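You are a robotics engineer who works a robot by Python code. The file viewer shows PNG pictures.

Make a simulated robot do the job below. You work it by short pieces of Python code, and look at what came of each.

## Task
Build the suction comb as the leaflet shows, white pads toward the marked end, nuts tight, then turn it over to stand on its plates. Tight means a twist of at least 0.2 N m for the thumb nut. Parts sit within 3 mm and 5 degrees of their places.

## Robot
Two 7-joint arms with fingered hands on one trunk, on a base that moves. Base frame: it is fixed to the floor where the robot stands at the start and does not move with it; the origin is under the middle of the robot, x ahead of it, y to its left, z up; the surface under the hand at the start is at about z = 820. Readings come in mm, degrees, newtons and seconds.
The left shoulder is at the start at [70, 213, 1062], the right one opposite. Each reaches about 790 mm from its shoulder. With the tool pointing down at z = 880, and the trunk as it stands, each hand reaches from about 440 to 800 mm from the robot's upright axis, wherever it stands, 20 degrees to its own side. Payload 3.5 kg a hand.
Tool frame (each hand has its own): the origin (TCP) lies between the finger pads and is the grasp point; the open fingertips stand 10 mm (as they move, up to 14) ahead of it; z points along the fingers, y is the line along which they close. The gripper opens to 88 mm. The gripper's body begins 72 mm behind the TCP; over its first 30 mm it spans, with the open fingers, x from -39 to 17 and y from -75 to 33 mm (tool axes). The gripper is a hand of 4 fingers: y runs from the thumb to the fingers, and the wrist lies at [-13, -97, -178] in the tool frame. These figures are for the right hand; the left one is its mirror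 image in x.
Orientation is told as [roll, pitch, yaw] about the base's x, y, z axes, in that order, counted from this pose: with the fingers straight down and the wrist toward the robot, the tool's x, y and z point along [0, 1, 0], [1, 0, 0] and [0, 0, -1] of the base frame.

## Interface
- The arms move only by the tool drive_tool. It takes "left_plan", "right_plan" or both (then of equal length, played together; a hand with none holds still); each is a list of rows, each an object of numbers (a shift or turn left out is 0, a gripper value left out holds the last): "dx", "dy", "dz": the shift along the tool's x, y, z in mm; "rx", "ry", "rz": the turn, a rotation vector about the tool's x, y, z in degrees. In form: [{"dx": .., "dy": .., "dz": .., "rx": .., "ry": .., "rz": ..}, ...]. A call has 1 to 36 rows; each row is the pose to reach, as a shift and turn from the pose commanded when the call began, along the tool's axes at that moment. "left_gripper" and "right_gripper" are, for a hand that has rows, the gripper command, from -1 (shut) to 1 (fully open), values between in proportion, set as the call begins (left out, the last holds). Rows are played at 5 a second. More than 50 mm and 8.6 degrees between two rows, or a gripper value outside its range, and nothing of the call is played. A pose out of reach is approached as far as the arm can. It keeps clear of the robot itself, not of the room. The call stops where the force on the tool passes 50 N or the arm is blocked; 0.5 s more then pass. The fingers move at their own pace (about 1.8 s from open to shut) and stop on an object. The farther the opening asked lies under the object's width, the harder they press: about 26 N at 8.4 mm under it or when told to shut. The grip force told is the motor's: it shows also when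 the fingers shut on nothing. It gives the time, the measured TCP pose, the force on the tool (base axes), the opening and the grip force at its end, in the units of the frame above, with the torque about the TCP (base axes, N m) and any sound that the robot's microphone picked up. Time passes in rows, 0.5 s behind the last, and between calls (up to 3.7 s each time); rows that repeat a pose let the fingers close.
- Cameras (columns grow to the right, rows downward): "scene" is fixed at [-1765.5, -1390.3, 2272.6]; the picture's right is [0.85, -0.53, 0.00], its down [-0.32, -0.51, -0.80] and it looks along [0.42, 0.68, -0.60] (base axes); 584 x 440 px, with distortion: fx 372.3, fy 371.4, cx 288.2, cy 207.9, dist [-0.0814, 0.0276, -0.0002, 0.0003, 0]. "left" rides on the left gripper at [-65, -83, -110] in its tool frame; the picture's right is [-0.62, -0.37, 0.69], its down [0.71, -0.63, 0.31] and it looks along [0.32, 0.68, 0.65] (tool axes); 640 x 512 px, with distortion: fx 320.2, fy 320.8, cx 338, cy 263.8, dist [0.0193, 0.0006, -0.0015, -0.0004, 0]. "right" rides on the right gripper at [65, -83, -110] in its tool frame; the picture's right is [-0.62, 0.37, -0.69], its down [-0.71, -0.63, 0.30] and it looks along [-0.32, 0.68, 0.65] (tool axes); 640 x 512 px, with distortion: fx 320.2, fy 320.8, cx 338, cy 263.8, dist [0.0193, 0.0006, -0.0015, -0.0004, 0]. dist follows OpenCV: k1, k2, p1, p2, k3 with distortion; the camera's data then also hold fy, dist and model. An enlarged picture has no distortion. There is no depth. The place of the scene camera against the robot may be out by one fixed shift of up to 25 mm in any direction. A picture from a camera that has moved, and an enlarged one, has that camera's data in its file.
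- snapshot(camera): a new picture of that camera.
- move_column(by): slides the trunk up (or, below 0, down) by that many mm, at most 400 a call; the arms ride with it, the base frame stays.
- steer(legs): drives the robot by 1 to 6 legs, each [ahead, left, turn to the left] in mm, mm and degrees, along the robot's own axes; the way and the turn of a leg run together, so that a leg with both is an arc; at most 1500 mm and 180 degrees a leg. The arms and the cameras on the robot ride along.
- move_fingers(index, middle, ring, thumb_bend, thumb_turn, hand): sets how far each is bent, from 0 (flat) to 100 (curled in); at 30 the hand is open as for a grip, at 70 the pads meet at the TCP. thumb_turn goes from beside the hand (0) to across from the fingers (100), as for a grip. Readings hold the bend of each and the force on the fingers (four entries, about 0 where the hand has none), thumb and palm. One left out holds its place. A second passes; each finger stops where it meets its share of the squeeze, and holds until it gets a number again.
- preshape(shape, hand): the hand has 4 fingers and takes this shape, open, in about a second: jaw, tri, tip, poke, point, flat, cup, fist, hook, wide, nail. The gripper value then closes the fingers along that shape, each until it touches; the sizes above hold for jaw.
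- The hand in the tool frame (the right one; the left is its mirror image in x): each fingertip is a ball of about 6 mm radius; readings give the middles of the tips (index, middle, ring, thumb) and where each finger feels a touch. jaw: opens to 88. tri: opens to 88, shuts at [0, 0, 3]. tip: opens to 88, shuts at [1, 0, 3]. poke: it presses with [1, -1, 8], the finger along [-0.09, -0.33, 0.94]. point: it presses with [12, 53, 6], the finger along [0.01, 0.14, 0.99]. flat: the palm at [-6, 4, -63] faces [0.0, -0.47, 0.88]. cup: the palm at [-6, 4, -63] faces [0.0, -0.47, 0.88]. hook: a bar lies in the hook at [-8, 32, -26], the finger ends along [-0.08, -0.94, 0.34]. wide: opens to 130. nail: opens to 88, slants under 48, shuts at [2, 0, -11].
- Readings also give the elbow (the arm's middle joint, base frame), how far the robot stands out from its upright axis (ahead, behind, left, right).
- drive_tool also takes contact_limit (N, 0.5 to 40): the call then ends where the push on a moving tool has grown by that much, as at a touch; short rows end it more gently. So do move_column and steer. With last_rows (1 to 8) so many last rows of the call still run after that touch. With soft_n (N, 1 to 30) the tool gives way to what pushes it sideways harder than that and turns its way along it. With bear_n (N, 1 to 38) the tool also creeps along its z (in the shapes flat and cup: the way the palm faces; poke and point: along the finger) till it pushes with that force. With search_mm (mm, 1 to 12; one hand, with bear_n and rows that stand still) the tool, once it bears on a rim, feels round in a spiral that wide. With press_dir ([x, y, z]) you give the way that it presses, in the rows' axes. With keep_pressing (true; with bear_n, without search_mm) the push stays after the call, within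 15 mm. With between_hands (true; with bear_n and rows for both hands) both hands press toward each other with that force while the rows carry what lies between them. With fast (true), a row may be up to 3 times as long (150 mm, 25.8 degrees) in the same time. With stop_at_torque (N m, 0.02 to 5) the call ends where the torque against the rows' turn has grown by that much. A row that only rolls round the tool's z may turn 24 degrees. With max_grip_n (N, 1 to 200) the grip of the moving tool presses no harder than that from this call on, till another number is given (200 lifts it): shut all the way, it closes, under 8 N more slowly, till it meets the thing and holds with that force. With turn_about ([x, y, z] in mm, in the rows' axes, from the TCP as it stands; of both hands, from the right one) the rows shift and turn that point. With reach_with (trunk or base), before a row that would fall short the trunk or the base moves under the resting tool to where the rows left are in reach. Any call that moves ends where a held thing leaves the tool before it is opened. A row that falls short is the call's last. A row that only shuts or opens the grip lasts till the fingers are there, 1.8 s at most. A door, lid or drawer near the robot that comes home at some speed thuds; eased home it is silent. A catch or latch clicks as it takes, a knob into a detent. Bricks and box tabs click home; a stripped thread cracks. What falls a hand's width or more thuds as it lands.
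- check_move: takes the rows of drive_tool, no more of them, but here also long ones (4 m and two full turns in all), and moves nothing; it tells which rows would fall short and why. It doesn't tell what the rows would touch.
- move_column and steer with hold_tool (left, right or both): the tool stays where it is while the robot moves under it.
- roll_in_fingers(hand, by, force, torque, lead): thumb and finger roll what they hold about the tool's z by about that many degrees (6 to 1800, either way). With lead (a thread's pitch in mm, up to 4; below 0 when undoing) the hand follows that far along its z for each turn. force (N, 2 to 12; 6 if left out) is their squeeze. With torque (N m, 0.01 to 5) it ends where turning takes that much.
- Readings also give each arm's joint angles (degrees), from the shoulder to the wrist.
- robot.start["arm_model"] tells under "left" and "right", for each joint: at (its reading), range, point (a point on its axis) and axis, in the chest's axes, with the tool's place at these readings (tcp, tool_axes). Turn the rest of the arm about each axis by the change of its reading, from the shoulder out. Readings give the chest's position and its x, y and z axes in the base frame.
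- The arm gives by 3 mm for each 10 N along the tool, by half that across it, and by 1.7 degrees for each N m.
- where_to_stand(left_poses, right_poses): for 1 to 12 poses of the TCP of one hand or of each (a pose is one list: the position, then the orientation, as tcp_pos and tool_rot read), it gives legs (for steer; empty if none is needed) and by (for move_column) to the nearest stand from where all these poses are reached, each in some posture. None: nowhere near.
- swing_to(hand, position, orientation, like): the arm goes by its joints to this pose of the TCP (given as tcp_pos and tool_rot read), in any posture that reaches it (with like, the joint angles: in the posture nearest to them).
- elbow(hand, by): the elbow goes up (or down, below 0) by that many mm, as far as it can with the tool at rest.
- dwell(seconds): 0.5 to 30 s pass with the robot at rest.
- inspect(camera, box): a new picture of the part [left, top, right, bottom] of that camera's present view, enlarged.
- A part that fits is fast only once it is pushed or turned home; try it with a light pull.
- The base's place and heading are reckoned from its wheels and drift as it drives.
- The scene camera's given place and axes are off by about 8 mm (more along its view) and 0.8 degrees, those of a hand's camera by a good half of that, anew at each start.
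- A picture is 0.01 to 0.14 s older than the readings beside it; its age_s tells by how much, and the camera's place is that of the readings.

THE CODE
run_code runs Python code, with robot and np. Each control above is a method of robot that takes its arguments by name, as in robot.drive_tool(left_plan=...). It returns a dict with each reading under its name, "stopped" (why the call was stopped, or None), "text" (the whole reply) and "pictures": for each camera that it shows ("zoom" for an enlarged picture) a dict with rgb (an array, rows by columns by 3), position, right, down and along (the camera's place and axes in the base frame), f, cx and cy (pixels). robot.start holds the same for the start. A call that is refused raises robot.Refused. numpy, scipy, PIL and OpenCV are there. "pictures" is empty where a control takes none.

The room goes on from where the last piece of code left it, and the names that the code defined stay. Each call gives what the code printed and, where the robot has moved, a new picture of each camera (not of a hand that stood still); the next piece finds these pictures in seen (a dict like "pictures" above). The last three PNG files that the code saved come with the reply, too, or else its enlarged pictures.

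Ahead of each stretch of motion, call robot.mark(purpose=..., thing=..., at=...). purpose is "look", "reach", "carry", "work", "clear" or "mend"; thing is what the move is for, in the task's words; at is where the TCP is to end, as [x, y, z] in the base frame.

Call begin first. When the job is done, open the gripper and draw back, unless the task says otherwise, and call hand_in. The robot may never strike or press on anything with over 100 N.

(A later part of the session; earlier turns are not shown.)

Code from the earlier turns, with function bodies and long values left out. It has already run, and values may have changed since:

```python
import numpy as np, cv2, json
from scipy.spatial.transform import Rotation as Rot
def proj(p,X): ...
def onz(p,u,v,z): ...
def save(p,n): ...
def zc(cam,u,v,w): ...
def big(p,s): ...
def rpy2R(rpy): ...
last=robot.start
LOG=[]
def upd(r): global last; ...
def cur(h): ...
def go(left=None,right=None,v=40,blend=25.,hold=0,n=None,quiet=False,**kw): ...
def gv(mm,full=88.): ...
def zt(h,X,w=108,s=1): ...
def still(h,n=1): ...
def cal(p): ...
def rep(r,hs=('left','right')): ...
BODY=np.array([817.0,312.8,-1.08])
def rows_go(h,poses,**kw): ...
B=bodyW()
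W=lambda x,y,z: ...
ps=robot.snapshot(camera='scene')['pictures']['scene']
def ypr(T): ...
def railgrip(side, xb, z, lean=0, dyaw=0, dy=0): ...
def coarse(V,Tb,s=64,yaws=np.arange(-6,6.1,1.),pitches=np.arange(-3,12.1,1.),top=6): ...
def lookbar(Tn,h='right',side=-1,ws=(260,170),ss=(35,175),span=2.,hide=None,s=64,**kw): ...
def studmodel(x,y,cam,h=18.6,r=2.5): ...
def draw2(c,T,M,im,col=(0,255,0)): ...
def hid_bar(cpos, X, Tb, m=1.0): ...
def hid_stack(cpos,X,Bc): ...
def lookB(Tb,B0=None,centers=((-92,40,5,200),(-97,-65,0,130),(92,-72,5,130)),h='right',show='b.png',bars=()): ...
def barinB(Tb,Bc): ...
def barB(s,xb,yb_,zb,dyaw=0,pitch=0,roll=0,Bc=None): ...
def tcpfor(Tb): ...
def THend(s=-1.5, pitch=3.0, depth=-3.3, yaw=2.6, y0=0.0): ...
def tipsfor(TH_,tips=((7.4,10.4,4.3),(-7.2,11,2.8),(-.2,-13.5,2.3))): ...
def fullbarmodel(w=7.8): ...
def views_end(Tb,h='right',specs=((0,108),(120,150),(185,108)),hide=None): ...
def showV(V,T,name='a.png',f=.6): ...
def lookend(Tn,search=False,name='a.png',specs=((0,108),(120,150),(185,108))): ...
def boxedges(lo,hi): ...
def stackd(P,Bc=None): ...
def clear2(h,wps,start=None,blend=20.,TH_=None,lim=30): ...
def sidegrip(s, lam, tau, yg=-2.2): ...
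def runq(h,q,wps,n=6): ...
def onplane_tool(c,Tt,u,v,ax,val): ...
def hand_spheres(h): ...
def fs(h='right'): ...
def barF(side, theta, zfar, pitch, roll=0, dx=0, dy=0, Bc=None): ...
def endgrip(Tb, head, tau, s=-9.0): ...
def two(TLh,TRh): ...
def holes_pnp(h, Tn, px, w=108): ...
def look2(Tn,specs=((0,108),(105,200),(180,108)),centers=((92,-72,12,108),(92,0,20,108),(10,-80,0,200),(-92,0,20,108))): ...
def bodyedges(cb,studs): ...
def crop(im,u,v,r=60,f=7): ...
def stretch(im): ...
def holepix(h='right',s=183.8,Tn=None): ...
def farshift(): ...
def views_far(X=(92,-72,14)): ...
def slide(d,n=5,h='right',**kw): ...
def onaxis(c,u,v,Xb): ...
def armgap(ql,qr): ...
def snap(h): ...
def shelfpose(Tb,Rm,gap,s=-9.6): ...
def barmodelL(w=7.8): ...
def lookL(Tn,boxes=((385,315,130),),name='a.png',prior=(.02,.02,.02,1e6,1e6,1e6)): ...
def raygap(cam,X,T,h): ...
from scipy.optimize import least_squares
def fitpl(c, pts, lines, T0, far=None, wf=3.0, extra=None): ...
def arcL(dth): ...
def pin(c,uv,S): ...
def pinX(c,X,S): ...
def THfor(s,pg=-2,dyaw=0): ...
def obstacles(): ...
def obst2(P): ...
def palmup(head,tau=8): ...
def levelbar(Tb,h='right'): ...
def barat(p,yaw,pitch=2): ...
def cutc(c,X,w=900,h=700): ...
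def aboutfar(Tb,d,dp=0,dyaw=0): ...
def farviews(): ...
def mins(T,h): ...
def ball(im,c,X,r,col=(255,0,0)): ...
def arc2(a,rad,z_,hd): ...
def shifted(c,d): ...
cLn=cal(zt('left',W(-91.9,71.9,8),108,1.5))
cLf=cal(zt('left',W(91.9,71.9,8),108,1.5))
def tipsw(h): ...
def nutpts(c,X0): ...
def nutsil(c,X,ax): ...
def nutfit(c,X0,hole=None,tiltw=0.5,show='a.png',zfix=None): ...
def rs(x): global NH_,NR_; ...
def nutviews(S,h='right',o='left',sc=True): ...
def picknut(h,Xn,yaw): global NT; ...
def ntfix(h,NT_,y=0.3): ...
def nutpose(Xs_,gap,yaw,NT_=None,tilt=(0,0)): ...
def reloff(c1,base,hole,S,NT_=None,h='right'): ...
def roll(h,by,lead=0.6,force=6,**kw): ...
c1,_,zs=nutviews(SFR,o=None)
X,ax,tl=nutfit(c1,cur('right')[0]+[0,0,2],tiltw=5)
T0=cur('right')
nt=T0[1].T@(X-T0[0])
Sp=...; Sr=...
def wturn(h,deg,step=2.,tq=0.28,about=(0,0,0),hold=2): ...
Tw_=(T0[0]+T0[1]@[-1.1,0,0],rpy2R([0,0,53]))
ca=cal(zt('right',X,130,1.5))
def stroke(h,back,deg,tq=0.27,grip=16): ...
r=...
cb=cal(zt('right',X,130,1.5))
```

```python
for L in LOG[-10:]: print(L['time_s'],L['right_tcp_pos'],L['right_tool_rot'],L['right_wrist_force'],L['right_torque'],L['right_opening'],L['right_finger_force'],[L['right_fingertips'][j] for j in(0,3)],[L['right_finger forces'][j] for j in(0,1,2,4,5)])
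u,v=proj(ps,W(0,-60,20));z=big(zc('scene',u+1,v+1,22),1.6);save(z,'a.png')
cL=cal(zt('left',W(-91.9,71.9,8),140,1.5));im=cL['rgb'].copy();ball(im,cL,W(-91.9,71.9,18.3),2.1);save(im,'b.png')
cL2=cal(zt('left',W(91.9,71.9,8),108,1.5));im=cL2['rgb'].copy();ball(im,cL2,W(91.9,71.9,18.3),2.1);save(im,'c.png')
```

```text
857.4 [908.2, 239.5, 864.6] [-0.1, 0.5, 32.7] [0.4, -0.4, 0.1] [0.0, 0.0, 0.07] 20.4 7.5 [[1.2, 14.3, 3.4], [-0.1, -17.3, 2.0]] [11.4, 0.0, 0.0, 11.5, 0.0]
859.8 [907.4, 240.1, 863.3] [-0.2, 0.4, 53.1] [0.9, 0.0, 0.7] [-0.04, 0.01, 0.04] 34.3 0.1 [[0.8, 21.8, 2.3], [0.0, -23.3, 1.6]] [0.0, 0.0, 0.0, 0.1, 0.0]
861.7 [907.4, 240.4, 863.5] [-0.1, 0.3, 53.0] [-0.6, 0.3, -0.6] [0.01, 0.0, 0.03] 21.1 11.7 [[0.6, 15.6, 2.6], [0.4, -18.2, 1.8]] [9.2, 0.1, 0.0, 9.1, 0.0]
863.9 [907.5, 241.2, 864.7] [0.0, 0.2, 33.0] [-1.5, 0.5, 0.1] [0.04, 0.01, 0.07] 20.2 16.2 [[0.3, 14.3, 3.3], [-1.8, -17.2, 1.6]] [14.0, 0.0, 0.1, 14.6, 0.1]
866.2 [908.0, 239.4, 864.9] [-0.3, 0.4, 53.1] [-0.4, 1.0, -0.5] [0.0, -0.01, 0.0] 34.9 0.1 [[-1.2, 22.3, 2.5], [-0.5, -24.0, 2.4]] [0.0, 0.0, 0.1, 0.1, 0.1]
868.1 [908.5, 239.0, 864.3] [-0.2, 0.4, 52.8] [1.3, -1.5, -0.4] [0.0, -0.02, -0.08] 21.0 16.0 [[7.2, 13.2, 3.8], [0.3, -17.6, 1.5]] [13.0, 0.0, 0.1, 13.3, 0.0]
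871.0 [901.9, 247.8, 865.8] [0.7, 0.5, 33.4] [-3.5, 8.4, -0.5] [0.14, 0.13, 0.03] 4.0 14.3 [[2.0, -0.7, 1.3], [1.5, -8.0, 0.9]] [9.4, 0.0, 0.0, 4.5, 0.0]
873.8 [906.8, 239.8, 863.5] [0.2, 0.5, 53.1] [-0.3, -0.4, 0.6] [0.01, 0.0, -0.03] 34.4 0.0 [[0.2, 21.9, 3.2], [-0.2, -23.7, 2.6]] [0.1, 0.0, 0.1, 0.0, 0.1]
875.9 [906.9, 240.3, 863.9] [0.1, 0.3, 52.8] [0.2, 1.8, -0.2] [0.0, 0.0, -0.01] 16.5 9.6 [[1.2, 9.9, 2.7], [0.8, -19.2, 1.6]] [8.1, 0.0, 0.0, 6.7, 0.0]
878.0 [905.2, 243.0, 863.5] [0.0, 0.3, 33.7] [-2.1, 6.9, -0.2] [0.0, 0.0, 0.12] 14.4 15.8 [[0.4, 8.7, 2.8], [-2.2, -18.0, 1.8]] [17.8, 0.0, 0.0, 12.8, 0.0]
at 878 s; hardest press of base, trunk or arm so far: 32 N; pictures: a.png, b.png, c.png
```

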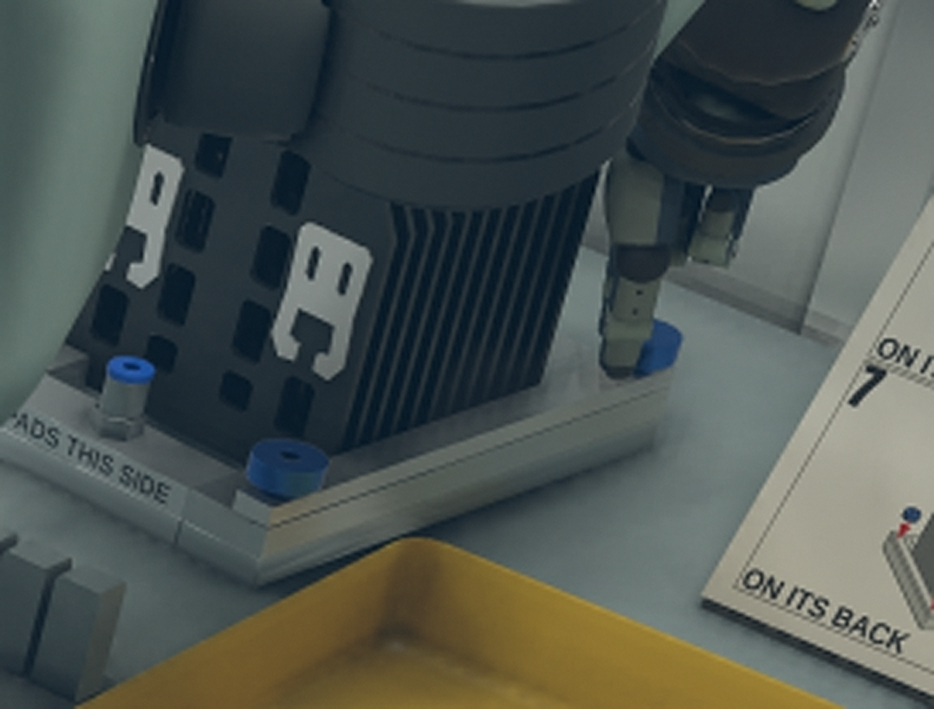

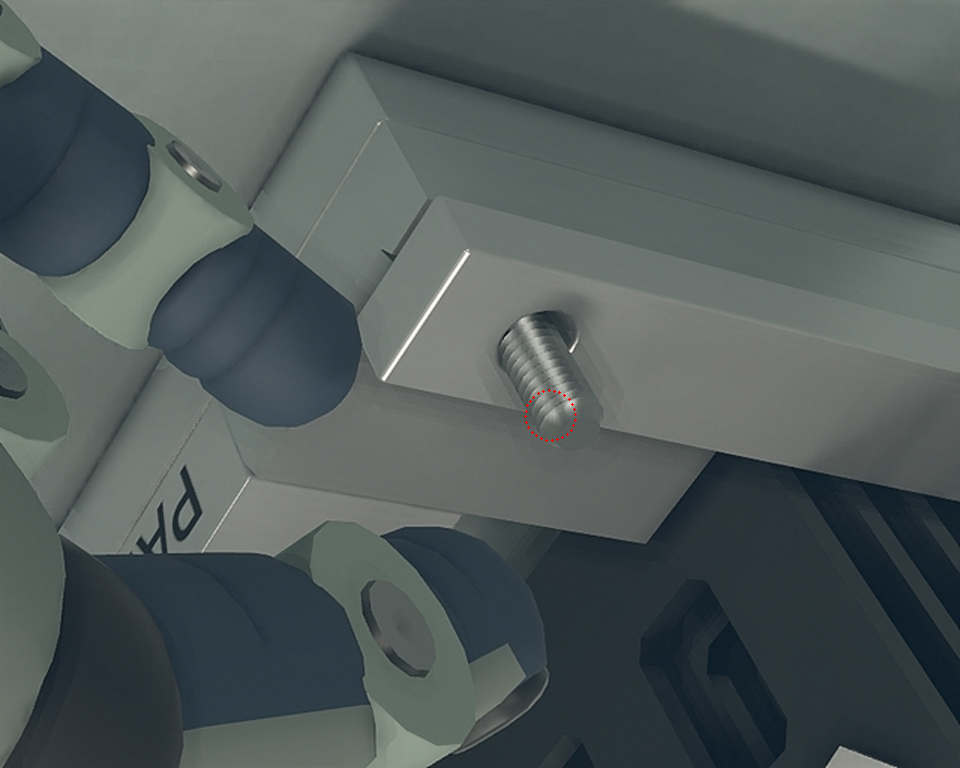

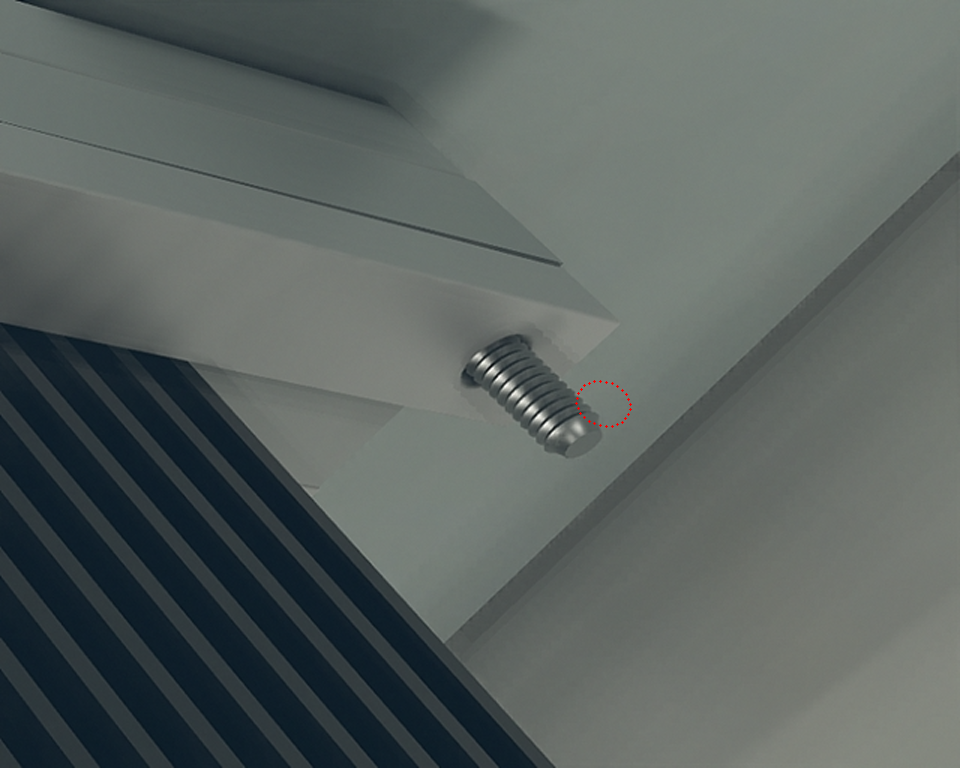

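```python
robot.mark(purpose='mend',thing='thumb nut 2',at=[907,237,864])
rows=[dict(rz=0.)]*3+[dict(rz=-6.),dict(rz=-12.),dict(rz=-18.)]
r=upd(robot.drive_tool(right_plan=rows,right_gripper=gv(46)));rep(r,['right'])
r=upd(robot.preshape(shape='tri',hand='right'));rep(r,['right']);fs()
c1=cal(zt('right',X,150,1.5));X,ax,tl=nutfit(c1,X,tiltw=5);T0=cur('right');nt=T0[1].T@(X-T0[0]);print(X,nt,tl)
```

```text
t 881.1 stopped: None 
  right [908.2, 238.7, 864.4] [-0.4, 0.4, 51.0] F [1.0, 0.1, 0.0] T [-0.01, -0.02, 0.0] op 45.9 gf 0.0 q [104, 16, 3, 67, -15, -7, -34]
  >> ['hardest press of base, trunk or arm so far: 32 N']
t 882.0 stopped: None 
  right [908.0, 238.6, 864.2] [-0.2, 0.4, 50.8] F [0.6, 0.3, 0.6] T [0.0, 0.0, 0.01] op 80.9 gf 0.2 q [104, 16, 3, 67, -15, -7, -34]
  >> ['hardest press of base, trunk or arm so far: 32 N']
  t 882.0 [31.0, 34.0, 95.0, 34.0, 99.0] [[6.3, 47.7, 3.1], [-8.0, 45.7, 3.6], [-21.6, -5.6, -46.2], [1.5, -49.1, 1.8]] 80.9 0.2 [0.0, 0.0, 0.1, 0.0, 0.1, 0.0]
[909.43 232.6  864.74] [-4.9  -3.75 -0.5 ] [-0.1 -0.1]
at 884 s; hardest press of base, trunk or arm so far: 32 N; pictures: scene, right, a.png
```

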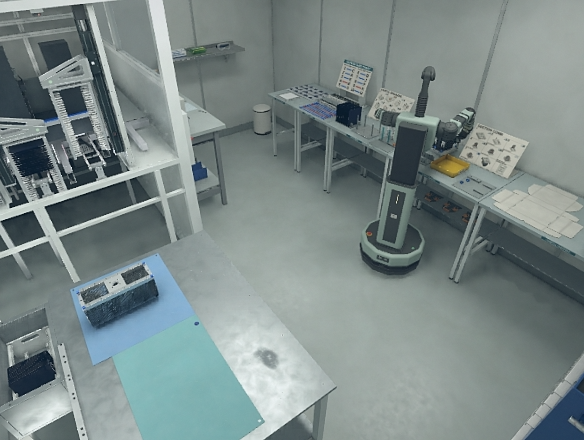

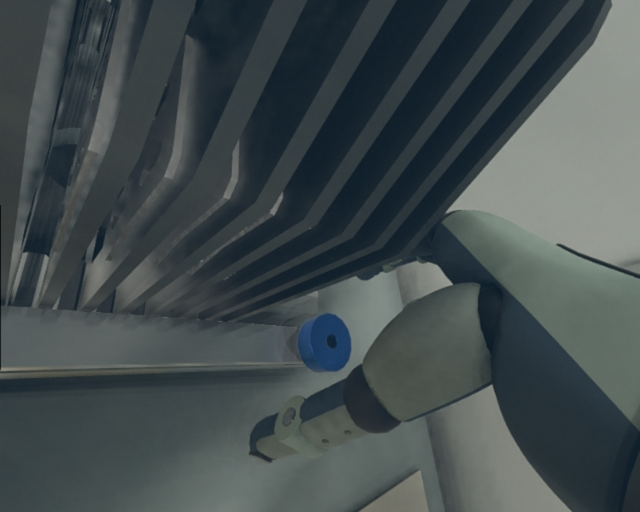

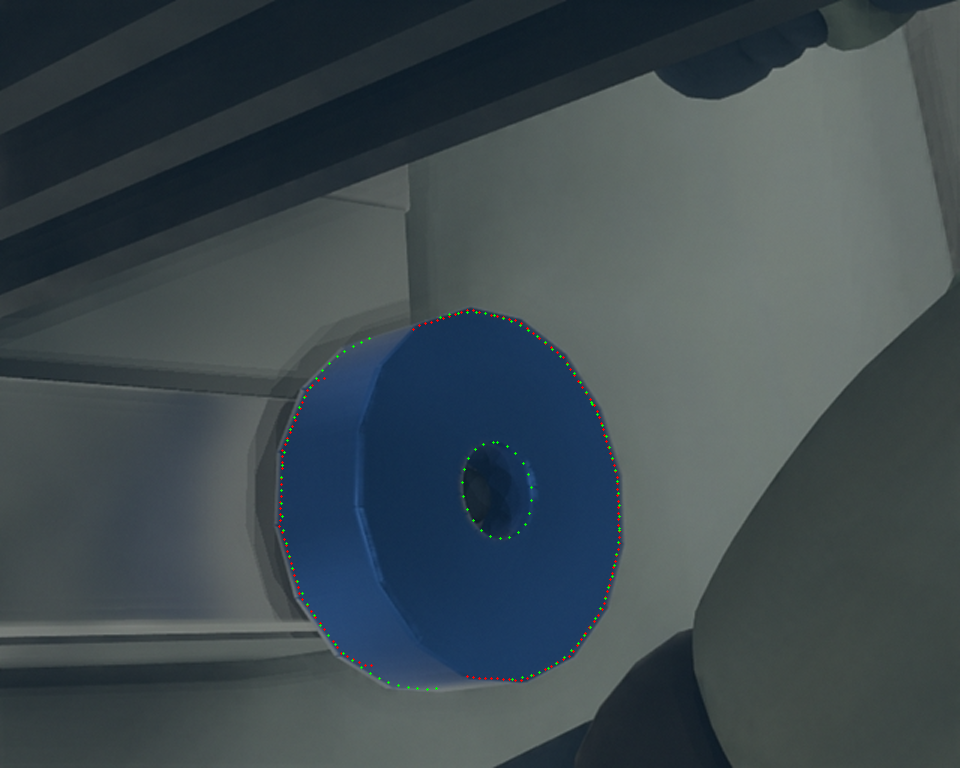

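```python
dNL=onz(cL,578,428,862.7)-onz(cLn,587,423,862.7);dFL=onz(cL2,583,444,862.7)-onz(cLf,621,409,862.7);print(dNL,dFL)
def moveB(pairs):
    global B,BODY
    def f(x):
        Rz_=Rot.from_euler('z',x[2],degrees=True).as_matrix();return np.concatenate([((Rz_@(W(*p,0)-B[0])+B[0]+[x[0],x[1],0]-W(*p,0))[:2]-d[:2])*wt for p,d,wt in pairs])
    s=least_squares(f,np.zeros(3));x=s.x;print(x,s.fun.round(1))
    B=(B[0]+[x[0],x[1],0],Rot.from_euler('z',x[2],degrees=True).as_matrix()@B[1]);BODY=np.array([B[0][0],B[0][1],BODY[2]+x[2]]);print(BODY)
Bold=B;print(BODY,type(BODY))
moveB([((-91.9,71.9),dNL,1),((91.9,71.9),dFL,.5),((91.9,-71.9),np.array([0.4,-6.4]),.7)])
print([W(x,y,18.3).round(1) for x in(-91.9,91.9) for y in(-71.9,71.9)])
for yw in (54,50,46,35,32,30):
    T=(X,rpy2R([0,0,yw]));Sp,Sr=hand_spheres('right');o=obst2(T[0]+Sp@T[1].T);print(yw,{n:(round((o[n]-Sr).min()),int((o[n]-Sr).argmin())) for n in('stack','leaflet')})
```

```text
[ 1.98 -0.99  0.  ] [ 1.56 -5.4   0.  ]
[817.   312.8   -1.08] <class 'numpy.ndarray'>
[ 0.79 -3.42 -1.23] [ 0.4 -0.5  0.4 -0.  -0.9  0.7]
[817.79 309.38  -2.31]
[array([723.1, 241.2, 862.7]), array([728.9, 384.9, 862.7]), array([906.7, 233.8, 862.7]), array([912.5, 377.5, 862.7])]
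54 {'stack': (26, 18), 'leaflet': (6, 20)}
50 {'stack': (26, 18), 'leaflet': (10, 20)}
46 {'stack': (25, 18), 'leaflet': (13, 20)}
35 {'stack': (18, 22), 'leaflet': (24, 20)}
32 {'stack': (13, 22), 'leaflet': (27, 20)}
30 {'stack': (10, 22), 'leaflet': (29, 20)}
at 884 s; hardest press of base, trunk or arm so far: 32 N; pictures: none, as the robot has not moved
```

```python
Rg=rpy2R([0,0,50]);Tc=(X-Rg@[0,0.3,-1.3],Rg)
robot.mark(purpose='work',thing='thumb nut 2',at=Tc[0].round().tolist())
r=go(right=[Tc],n=5,hold=1,right_gripper=gv(34));fs()
c1=cal(zt('right',X,130,1.5));X,ax,tl=nutfit(c1,X,tiltw=5);T0=cur('right');nt=T0[1].T@(X-T0[0]);print(X,nt,tl)
```

```text
t 886.2 stopped: None 
  right [907.4, 233.3, 864.6] [0.2, 0.0, 50.4] F [0.1, -0.4, -0.3] T [-0.02, -0.02, 0.01] op 33.7 gf 0.0 q [104, 17, 3, 68, -16, -7, -34]
  >> ['hardest press of base, trunk or arm so far: 32 N']
  t 886.2 [55.0, 56.0, 96.0, 56.0, 100.0] [[7.2, 23.3, 3.1], [-6.3, 21.7, 3.3], [-21.6, -5.6, -46.2], [-0.3, -20.2, 3.0]] 33.7 0.0 [0.0, 0.1, 0.1, 0.0, 0.0, 0.0]
[907.23 233.74 865.83] [ 0.41  0.23 -1.23] [-0.1 -0.1]
at 886 s; hardest press of base, trunk or arm so far: 32 N; pictures: scene, right, a.png
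```

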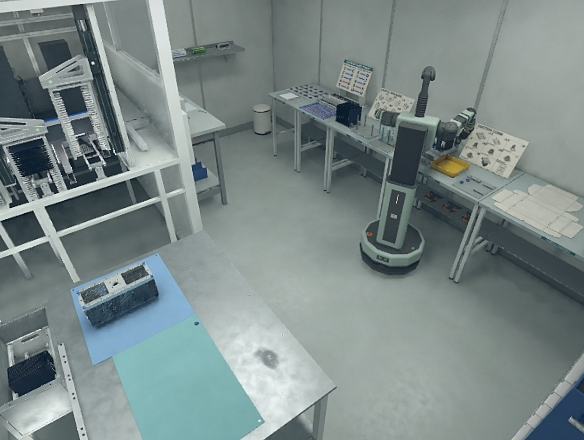

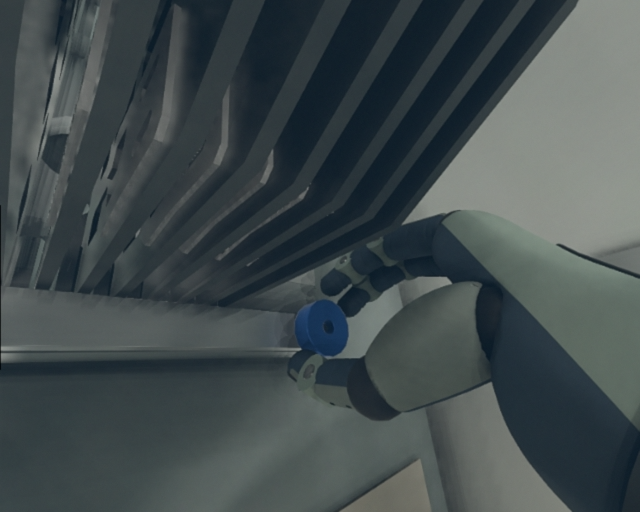

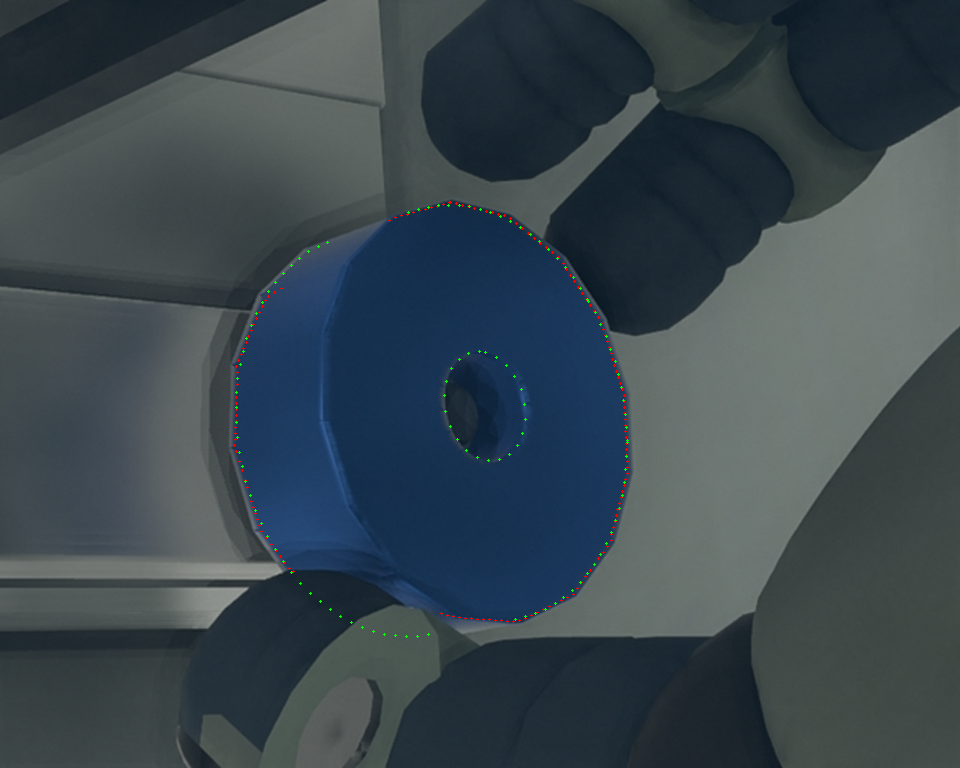

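```python
def gripturn(h,deg,tq=0.27,grip=16):
    upd(robot.drive_tool(**still(h,3),**{h+'_gripper':-1},max_grip_n=grip));t0=last[h+'_torque'][2];y0=last[h+'_tool_rot'][2]
    tp=last[h+'_fingertips'];print('  grip',last[h+'_wrist_force'],[last[h+'_finger forces'][j] for j in(0,1,4)],[tp[j] for j in(0,1,3)])
    if np.linalg.norm(last[h+'_wrist_force'][:2])>4.5 or tp[0][0]*tp[1][0]>0: print('not turning');return None
    n=int(np.ceil(deg/2.5));rows=[dict(rz=float(deg*k/n)) for k in range(1,n+1)];rows+=[rows[-1]]*2
    r=upd(robot.drive_tool(**{h+'_plan':rows},stop_at_torque=tq));tp=last[h+'_fingertips']
    print(r['time_s'],r[h+'_tcp_pos'],'yaw',y0,'->',r[h+'_tool_rot'][2],'Tz',t0,'->',r[h+'_torque'][2],'F',r[h+'_wrist_force'],'ff',[r[h+'_finger forces'][j] for j in(0,1,4)],'tips',[tp[j] for j in(0,1,3)],r['stopped'],r.get('heard',''));return r
def windback(h,back):
    n=int(np.ceil(back/7));rows=[dict(rz=0.)]*2+[dict(rz=-float(back*k/n)) for k in range(1,n+1)]
    return upd(robot.drive_tool(**{h+'_plan':rows,h+'_gripper':gv(33)}))
r=gripturn('right',19)
cb=cal(zt('right',X,130,1.5));save(cb,'a.png')
```

```text
grip [0.1, -0.2, 0.1] [5.2, 4.6, 9.8] [[7.6, 14.1, 3.1], [-7.0, 13.7, 2.9], [-0.7, -16.6, 1.2]]
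890.6 [907.4, 236.2, 863.7] yaw 50.4 -> 31.6 Tz 0.02 -> 0.14 F [-2.5, 0.7, -0.9] ff [7.1, 8.7, 14.3] tips [[7.3, 11.9, 2.9], [-7.6, 14.0, 2.9], [-0.6, -14.8, 2.5]] None
at 891 s; hardest press of base, trunk or arm so far: 32 N; pictures: scene, right, a.png
```

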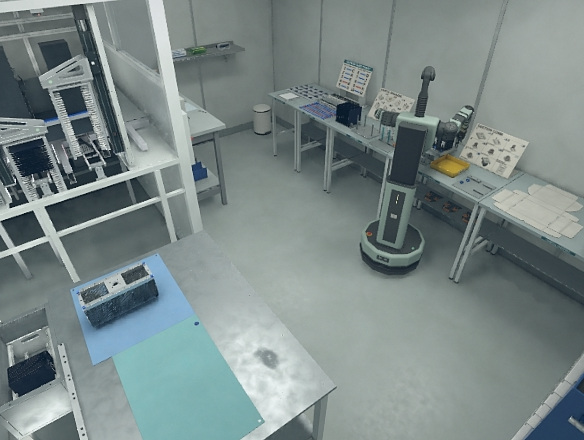

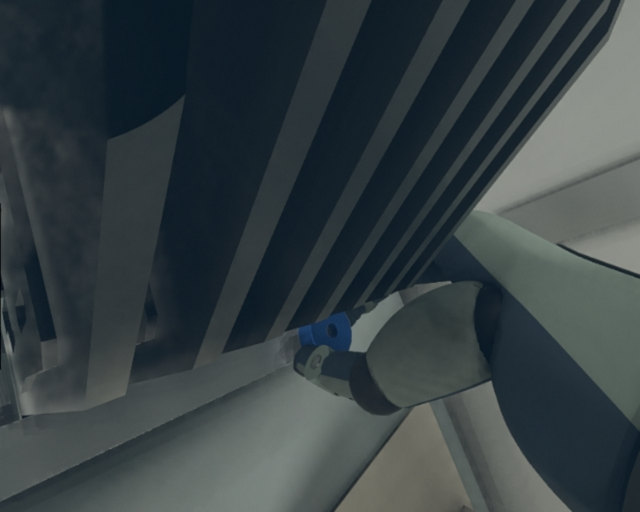

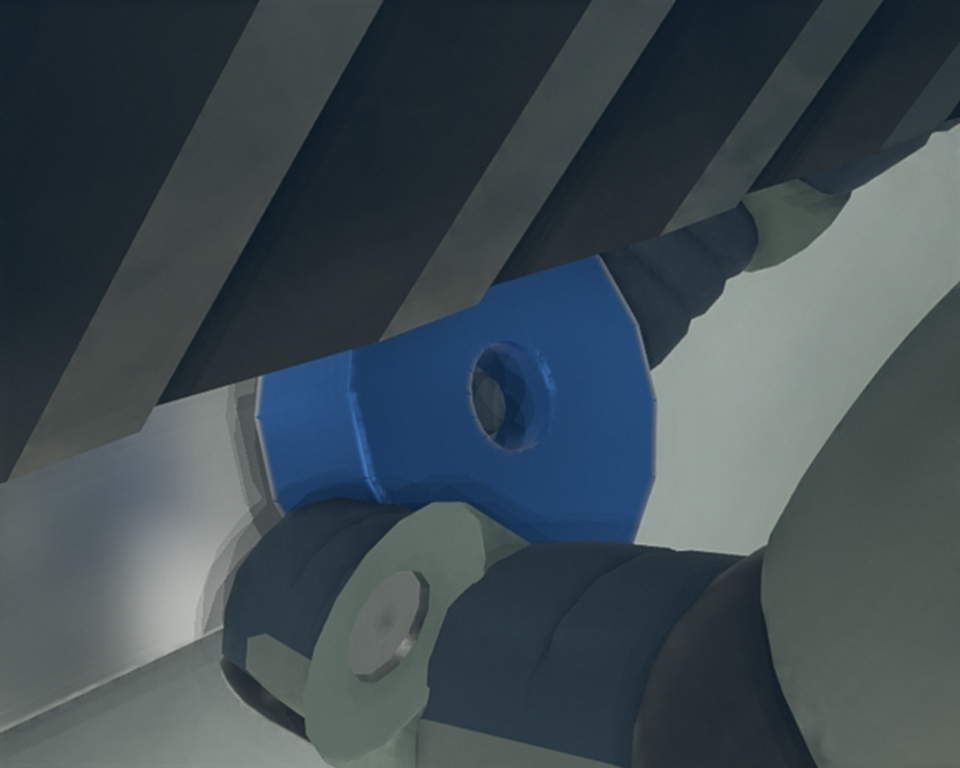

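```python
for i in range(4):
    windback('right',19);r=gripturn('right',19)
    if r is None or r['stopped']: break
cb=cal(zt('right',X,130,1.5));save(cb,'a.png')
```

```text
grip [-0.5, 0.3, 0.5] [5.4, 5.8, 11.4] [[7.7, 14.1, 3.2], [-8.3, 12.8, 3.2], [0.1, -17.5, 2.0]]
897.3 [906.2, 235.6, 864.5] yaw 50.2 -> 31.3 Tz 0.02 -> 0.15 F [-1.2, 3.0, 0.6] ff [7.3, 9.8, 13.1] tips [[6.7, 12.0, 3.4], [-7.0, 13.3, 3.9], [-0.3, -15.5, 2.2]] None 
  grip [0.8, -1.9, -0.3] [6.2, 7.7, 14.9] [[8.2, 14.4, 3.8], [-6.7, 12.9, 3.6], [-1.1, -16.8, 1.8]]
905.2 [906.6, 236.0, 863.7] yaw 50.4 -> 31.6 Tz 0.04 -> 0.16 F [-2.5, 0.9, -0.3] ff [4.5, 7.9, 13.3] tips [[6.2, 11.7, 2.6], [-7.8, 13.1, 2.7], [0.3, -15.7, 1.9]] None 
  grip [1.5, 1.5, -0.3] [8.4, 4.3, 11.4] [[8.3, 10.9, 4.7], [-7.8, 12.2, 3.0], [-1.3, -19.6, 2.2]]
911.5 [907.1, 237.4, 864.3] yaw 50.1 -> 31.7 Tz 0.02 -> 0.12 F [0.4, 3.5, -1.4] ff [9.1, 8.5, 12.8] tips [[7.1, 9.2, 4.5], [-7.6, 12.7, 1.8], [-2.1, -17.8, 3.0]] None 
  grip [0.3, 0.1, 0.1] [6.2, 4.5, 10.0] [[8.0, 12.0, 4.2], [-7.0, 12.0, 2.9], [-0.8, -18.3, 1.9]]
918.9 [907.8, 236.8, 863.3] yaw 50.3 -> 31.3 Tz -0.01 -> 0.12 F [-2.3, 2.3, -0.6] ff [8.4, 8.6, 14.1] tips [[7.8, 10.3, 3.5], [-7.2, 13.4, 2.9], [-1.1, -17.1, 2.4]] None
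at 919 s; hardest press of base, trunk or arm so far: 32 N; pictures: scene, a.png
```

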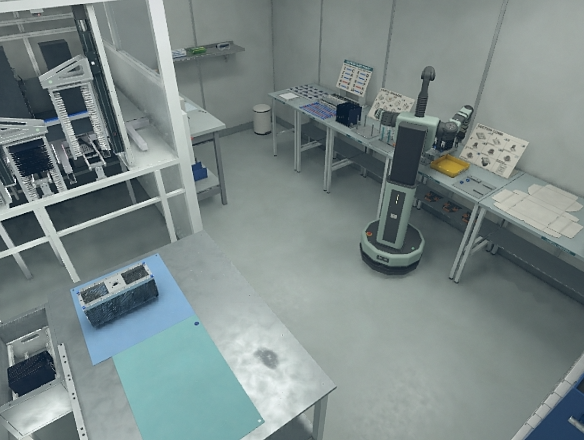

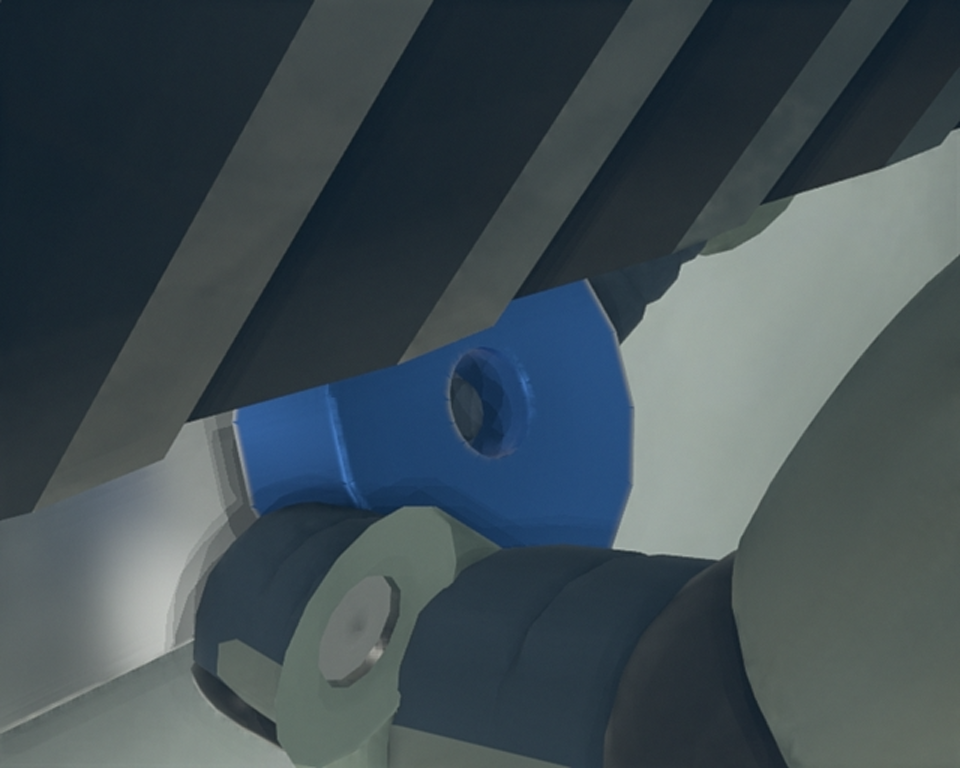

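```python
windback('right',19)
ca=cal(zt('right',X,130,1.5));X,ax,tl=nutfit(ca,X,tiltw=5,show=None);T0=cur('right');nt=T0[1].T@(X-T0[0]);print(X,nt,tl)
d=(nt-[0,0.3,-1.3])*[.8,.8,0]
if np.abs(d).max()>0.8: rows_go('right',[(T0[0]+T0[1]@d,T0[1])]*2)
ca=cal(zt('right',X,130,1.5))
def gripturn(h,deg,tq=0.25,grip=200,step=2.):
    upd(robot.drive_tool(**still(h,4),**{h+'_gripper':-1},max_grip_n=grip));t0=last[h+'_torque'][2];y0=last[h+'_tool_rot'][2]
    tp=last[h+'_fingertips'];print('  grip',last[h+'_wrist_force'],last[h+'_finger_force'],[last[h+'_finger forces'][j] for j in(0,1,4)],[tp[j] for j in(0,1,3)])
    if np.linalg.norm(last[h+'_wrist_force'][:2])>5 or tp[0][0]*tp[1][0]>0: print('not turning');return None
    n=int(np.ceil(deg/step));rows=[dict(rz=float(deg*k/n)) for k in range(1,n+1)]
    r=upd(robot.drive_tool(**{h+'_plan':rows},stop_at_torque=tq));tp=last[h+'_fingertips']
    print(r['time_s'],r[h+'_tcp_pos'],'yaw',y0,'->',r[h+'_tool_rot'][2],'Tz',t0,'->',r[h+'_torque'][2],'F',r[h+'_wrist_force'],'ff',[r[h+'_finger forces'][j] for j in(0,1,4)],'tips',[tp[j] for j in(0,1,3)],r['stopped'],r.get('heard',''));return r
r=gripturn('right',17)
cb=cal(zt('right',X,130,1.5));save(np.hstack([ca['rgb'],cb['rgb']]),'a.png')
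```

```text
[907.76 233.23 864.91] [-0.37 -1.61 -1.91] [-0.1 -0. ]
t 921.8 stopped: None 
  right [907.3, 232.4, 863.0] [0.0, 0.1, 50.3] F [-0.6, 0.1, -1.1] T [0.03, 0.0, -0.01] op 33.6 gf 0.0 q [105, 16, 1, 68, -17, -6, -32]
  >> ['hardest press of base, trunk or arm so far: 32 N']
  grip [-0.1, 0.2, -0.2] 18.5 [9.1, 6.2, 15.8] [[8.3, 13.3, 3.5], [-7.8, 13.2, 2.2], [-0.7, -16.1, 2.6]]
926.2 [907.8, 230.1, 863.0] yaw 50.2 -> 33.3 Tz 0.0 -> 0.12 F [2.8, -4.2, 0.1] ff [16.5, 10.8, 23.9] tips [[11.2, 13.1, 3.2], [-7.8, 11.5, 2.2], [-4.1, -14.0, 2.4]] None
at 926 s; hardest press of base, trunk or arm so far: 32 N; pictures: scene, right, a.png
```

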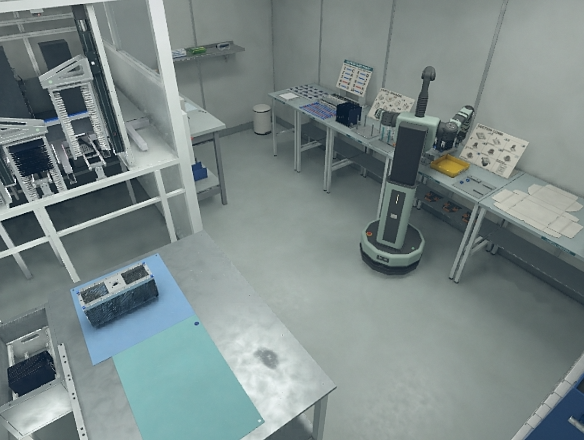

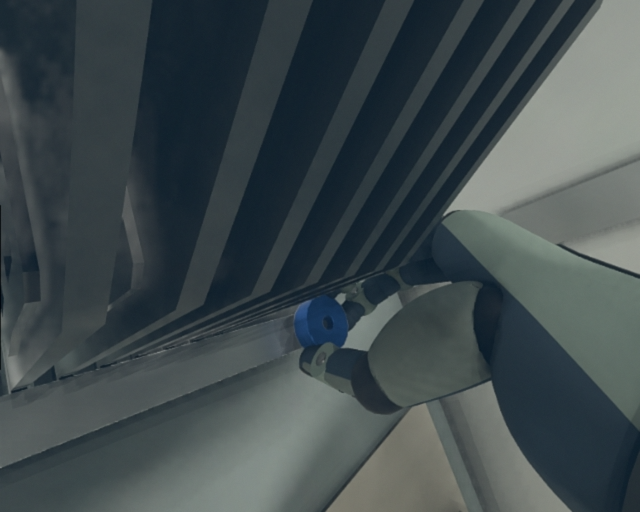

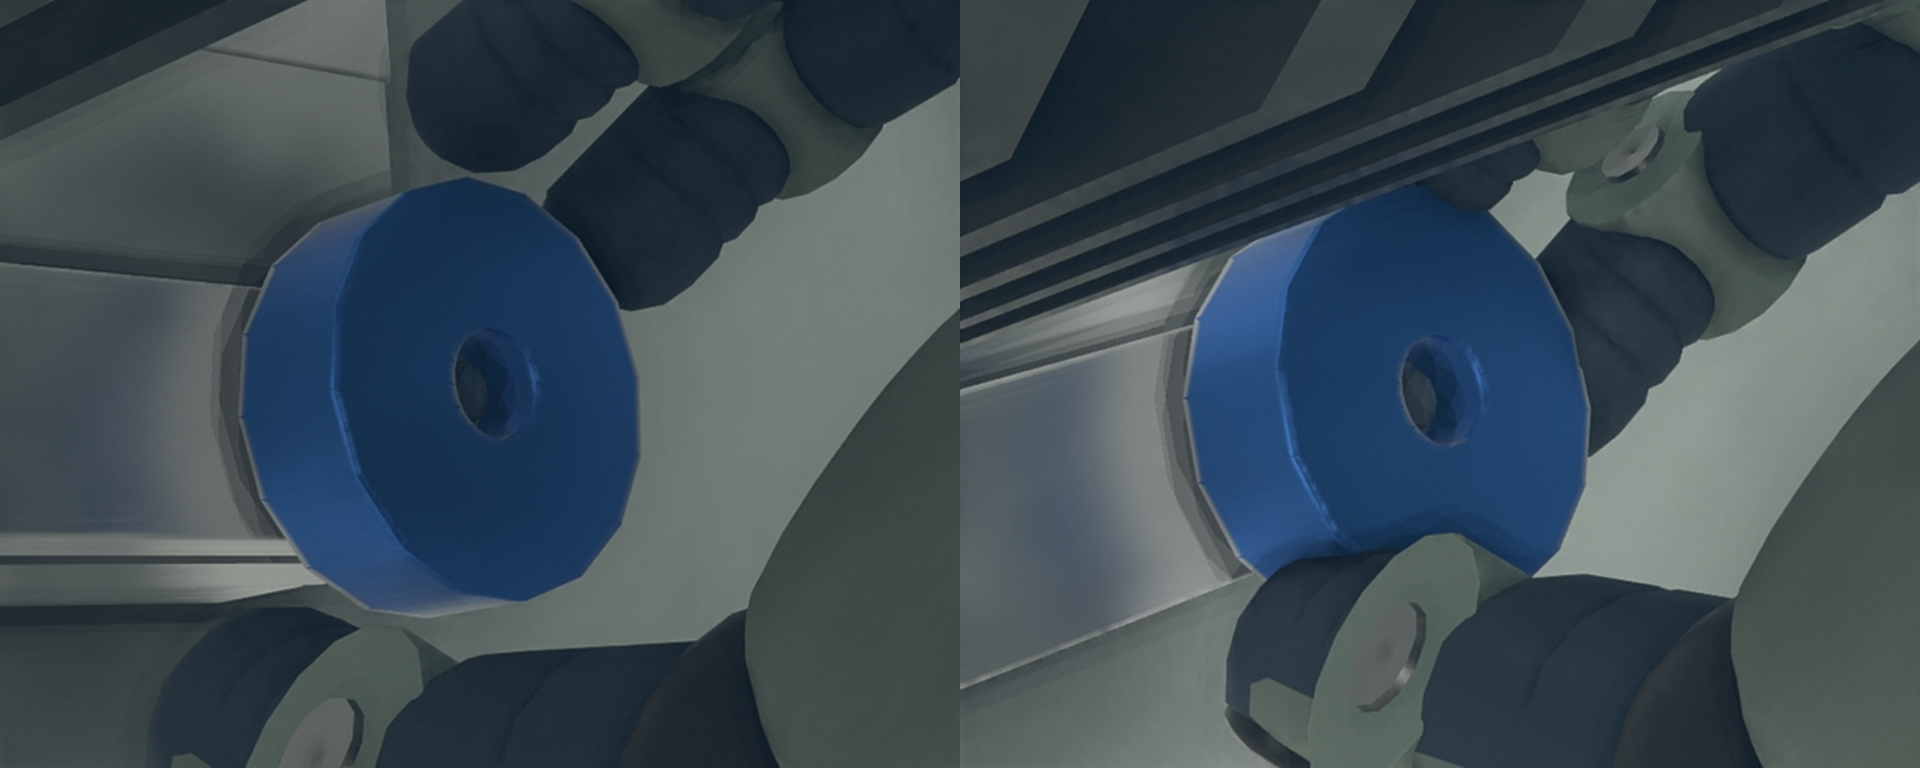

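```python
r=upd(robot.dwell(seconds=1.0));rep(r,['right']);fs();print(r['text'][-1500:])
```

```text
t 927.2 stopped: None 
  right [908.4, 229.2, 864.0] [-0.1, -0.2, 33.3] F [2.3, -4.6, 1.5] T [0.04, -0.02, 0.12] op 12.2 gf 26.1 q [107, 13, 4, 74, -3, 3, -19]
  >> ['hardest press of base, trunk or arm so far: 32 N']
  t 927.2 [62.0, 67.0, 100.0, 61.0, 100.0] [[9.4, 14.2, 4.0], [-7.8, 10.4, 1.6], [-20.5, -3.8, -55.1], [-0.3, -14.4, 1.7]] 12.2 26.1 [22.0, 12.8, 0.0, 0.1, 25.8, 0.0]
time_s: 927.2
left_tcp_pos: [688.6, 395.7, 886.5]
left_tool_rot: [-0.3, 82.0, 165.3]
left_wrist_force: [0.0, -0.3, 0.6]
left_mean force: [-0.07, 0.11, 0.08]
left_torque: [-0.03, 0.0, 0.03]
left_opening: 12.1
left_finger_force: 0.1
left_shape: tip
left_bend: [63.0, 93.0, 95.0, 64.0, 100.0]
left_finger forces: [0.1, 0.0, 0.0, 0.0, 0.0, 0.1]
left_fingertips: [[0.1, 12.1, 4.1], [6.4, -2.8, -40.0], [21.1, -5.8, -46.4], [-0.3, -14.0, 3.3]]
left_joint angles: [74.3, 32.0, 74.1, 105.9, 21.8, 34.8, 96.9]
left_elbow: [346.5, 617.8, 1133.1]
right_tcp_pos: [908.4, 229.2, 864.0]
right_tool_rot: [-0.1, -0.2, 33.3]
right_wrist_force: [2.3, -4.6, 1.5]
right_mean force: [2.54, -4.57, 0.93]
right_torque: [0.04, -0.02, 0.12]
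right_opening: 12.2
right_finger_force: 26.1
right_shape: tri
right_bend: [62.0, 67.0, 100.0, 61.0, 100.0]
right_finger forces: [22.0, 12.8, 0.0, 0.1, 25.8, 0.0]
right_fingertips: [[9.4, 14.2, 4.0], [-7.8, 10.4, 1.6], [-20.5, -3.8, -55.1], [-0.3, -14.4, 1.7]]
right_touch: [[8.0, 11.4, 3.9], [-6.1, 9.3, 1.9], -, [1.0, -11.7, 2.2]]
right_joint angles: [107.1, 13.3, 4.5, 74.1, -3.3, 2.9, -18.9]
right_elbow: [665.8, 79.4, 1272.1]
trunk travel left (down, up): [-778.0, 62.0]
robot x, y, heading: [225.8, 160.9, 27.9]
stands out: [685.0, 265.0, 411.0, 336.0]
chest position: [228.1, 161.8, 1213.8]
chest axes: [[0.885, 0.4655, -0.0037], [-0.4655, 0.885, 0.0012], [0.0039, 0.0006, 1.0]]
hardest press of base, trunk or arm so far: 32 N
at 927 s; hardest press of base, trunk or arm so far: 32 N; pictures: scene
```

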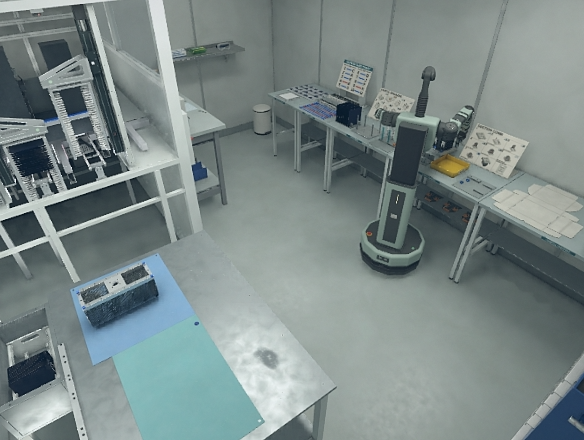

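```python
T0=cur('right')
for yw in (30,27,25):
    T=(T0[0],rpy2R([0,0,yw]));print(yw,mins(T,'right')['stack'])
r=wturn('right',6,step=1.5,tq=0.15,hold=1);print(last['right_touch'],last['right_mean force'] if 'right_mean force' in last else '')
cb=cal(zt('right',X,130,1.5));save(cb,'a.png')
```

```text
30 12
27 7
25 4
t 929.1 stopped: None 
  right [907.9, 229.0, 863.9] [-0.2, 0.0, 27.6] F [3.5, -4.1, 1.4] T [0.0, -0.03, 0.23] op 13.0 gf 26.0 q [108, 12, 6, 75, 2, 4, -13]
  >> ['hardest press of base, trunk or arm so far: 32 N']
  t 929.1 [61.0, 67.0, 100.0, 61.0, 100.0] [[7.0, 14.6, 3.7], [-8.8, 10.3, 2.1], [-20.5, -3.8, -55.1], [-0.3, -14.4, 1.7]] 13.0 26.0 [23.7, 11.5, 0.0, 0.0, 26.1, 0.0]
[[6.3, 12.5, 4.2], [-6.1, 9.3, 1.7], None, [1.5, -12.0, 2.2]]
at 929 s; hardest press of base, trunk or arm so far: 32 N; pictures: scene, right, a.png
```

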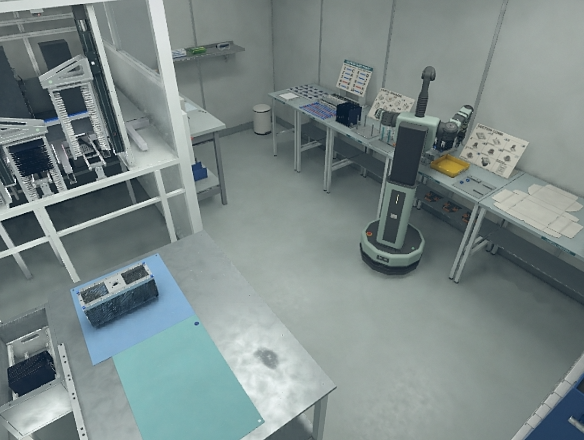

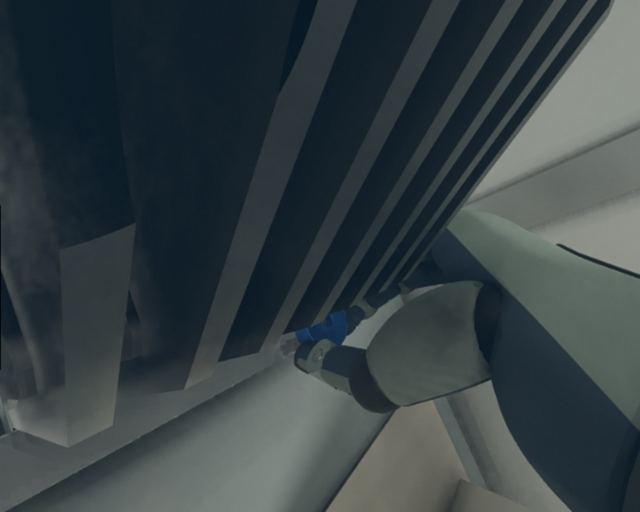

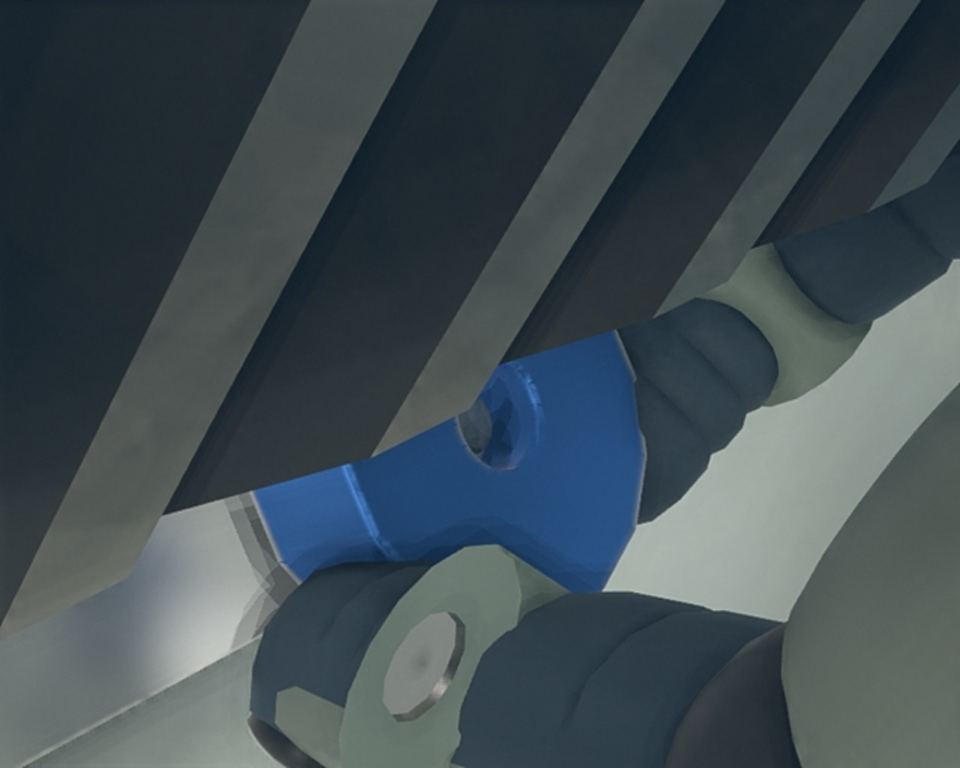

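```python
T0=cur('right')
ps_=[(T0[0],Rot.from_euler('x',2*k,degrees=True).as_matrix()@Rot.from_euler('z',-4*k,degrees=True).as_matrix()@T0[1]) for k in (.25,.5,.75,1)]
print(mins(ps_[-1],'right')['stack'])
r=rows_go('right',ps_,stop_at_torque=0.08);fs()
r=upd(robot.dwell(seconds=0.5));rep(r,['right']);print(last['right_mean force'])
cb=cal(zt('right',X,130,1.5));save(cb,'a.png')
```

```text
5
t 930.3 stopped: None 
  right [906.1, 229.9, 863.6] [1.6, -0.9, 23.4] F [1.7, -4.7, -0.3] T [0.04, -0.02, 0.31] op 13.1 gf 26.5 q [108, 13, 7, 76, 4, 7, -10]
  >> ['hardest press of base, trunk or arm so far: 32 N']
  t 930.3 [61.0, 66.0, 100.0, 61.0, 100.0] [[7.0, 14.6, 3.7], [-9.2, 10.7, 3.4], [-20.5, -3.8, -55.1], [-0.5, -15.1, 1.8]] 13.1 26.5 [24.3, 11.6, 0.0, 0.0, 26.1, 0.0]
t 930.8 stopped: None 
  right [906.1, 229.9, 863.5] [1.6, -0.9, 23.4] F [1.3, -4.9, 1.0] T [0.01, -0.01, 0.28] op 13.1 gf 26.0 q [108, 13, 7, 76, 4, 7, -10]
  >> ['hardest press of base, trunk or arm so far: 32 N']
[1.49, -4.54, 1.07]
at 931 s; hardest press of base, trunk or arm so far: 32 N; pictures: scene, right, a.png
```

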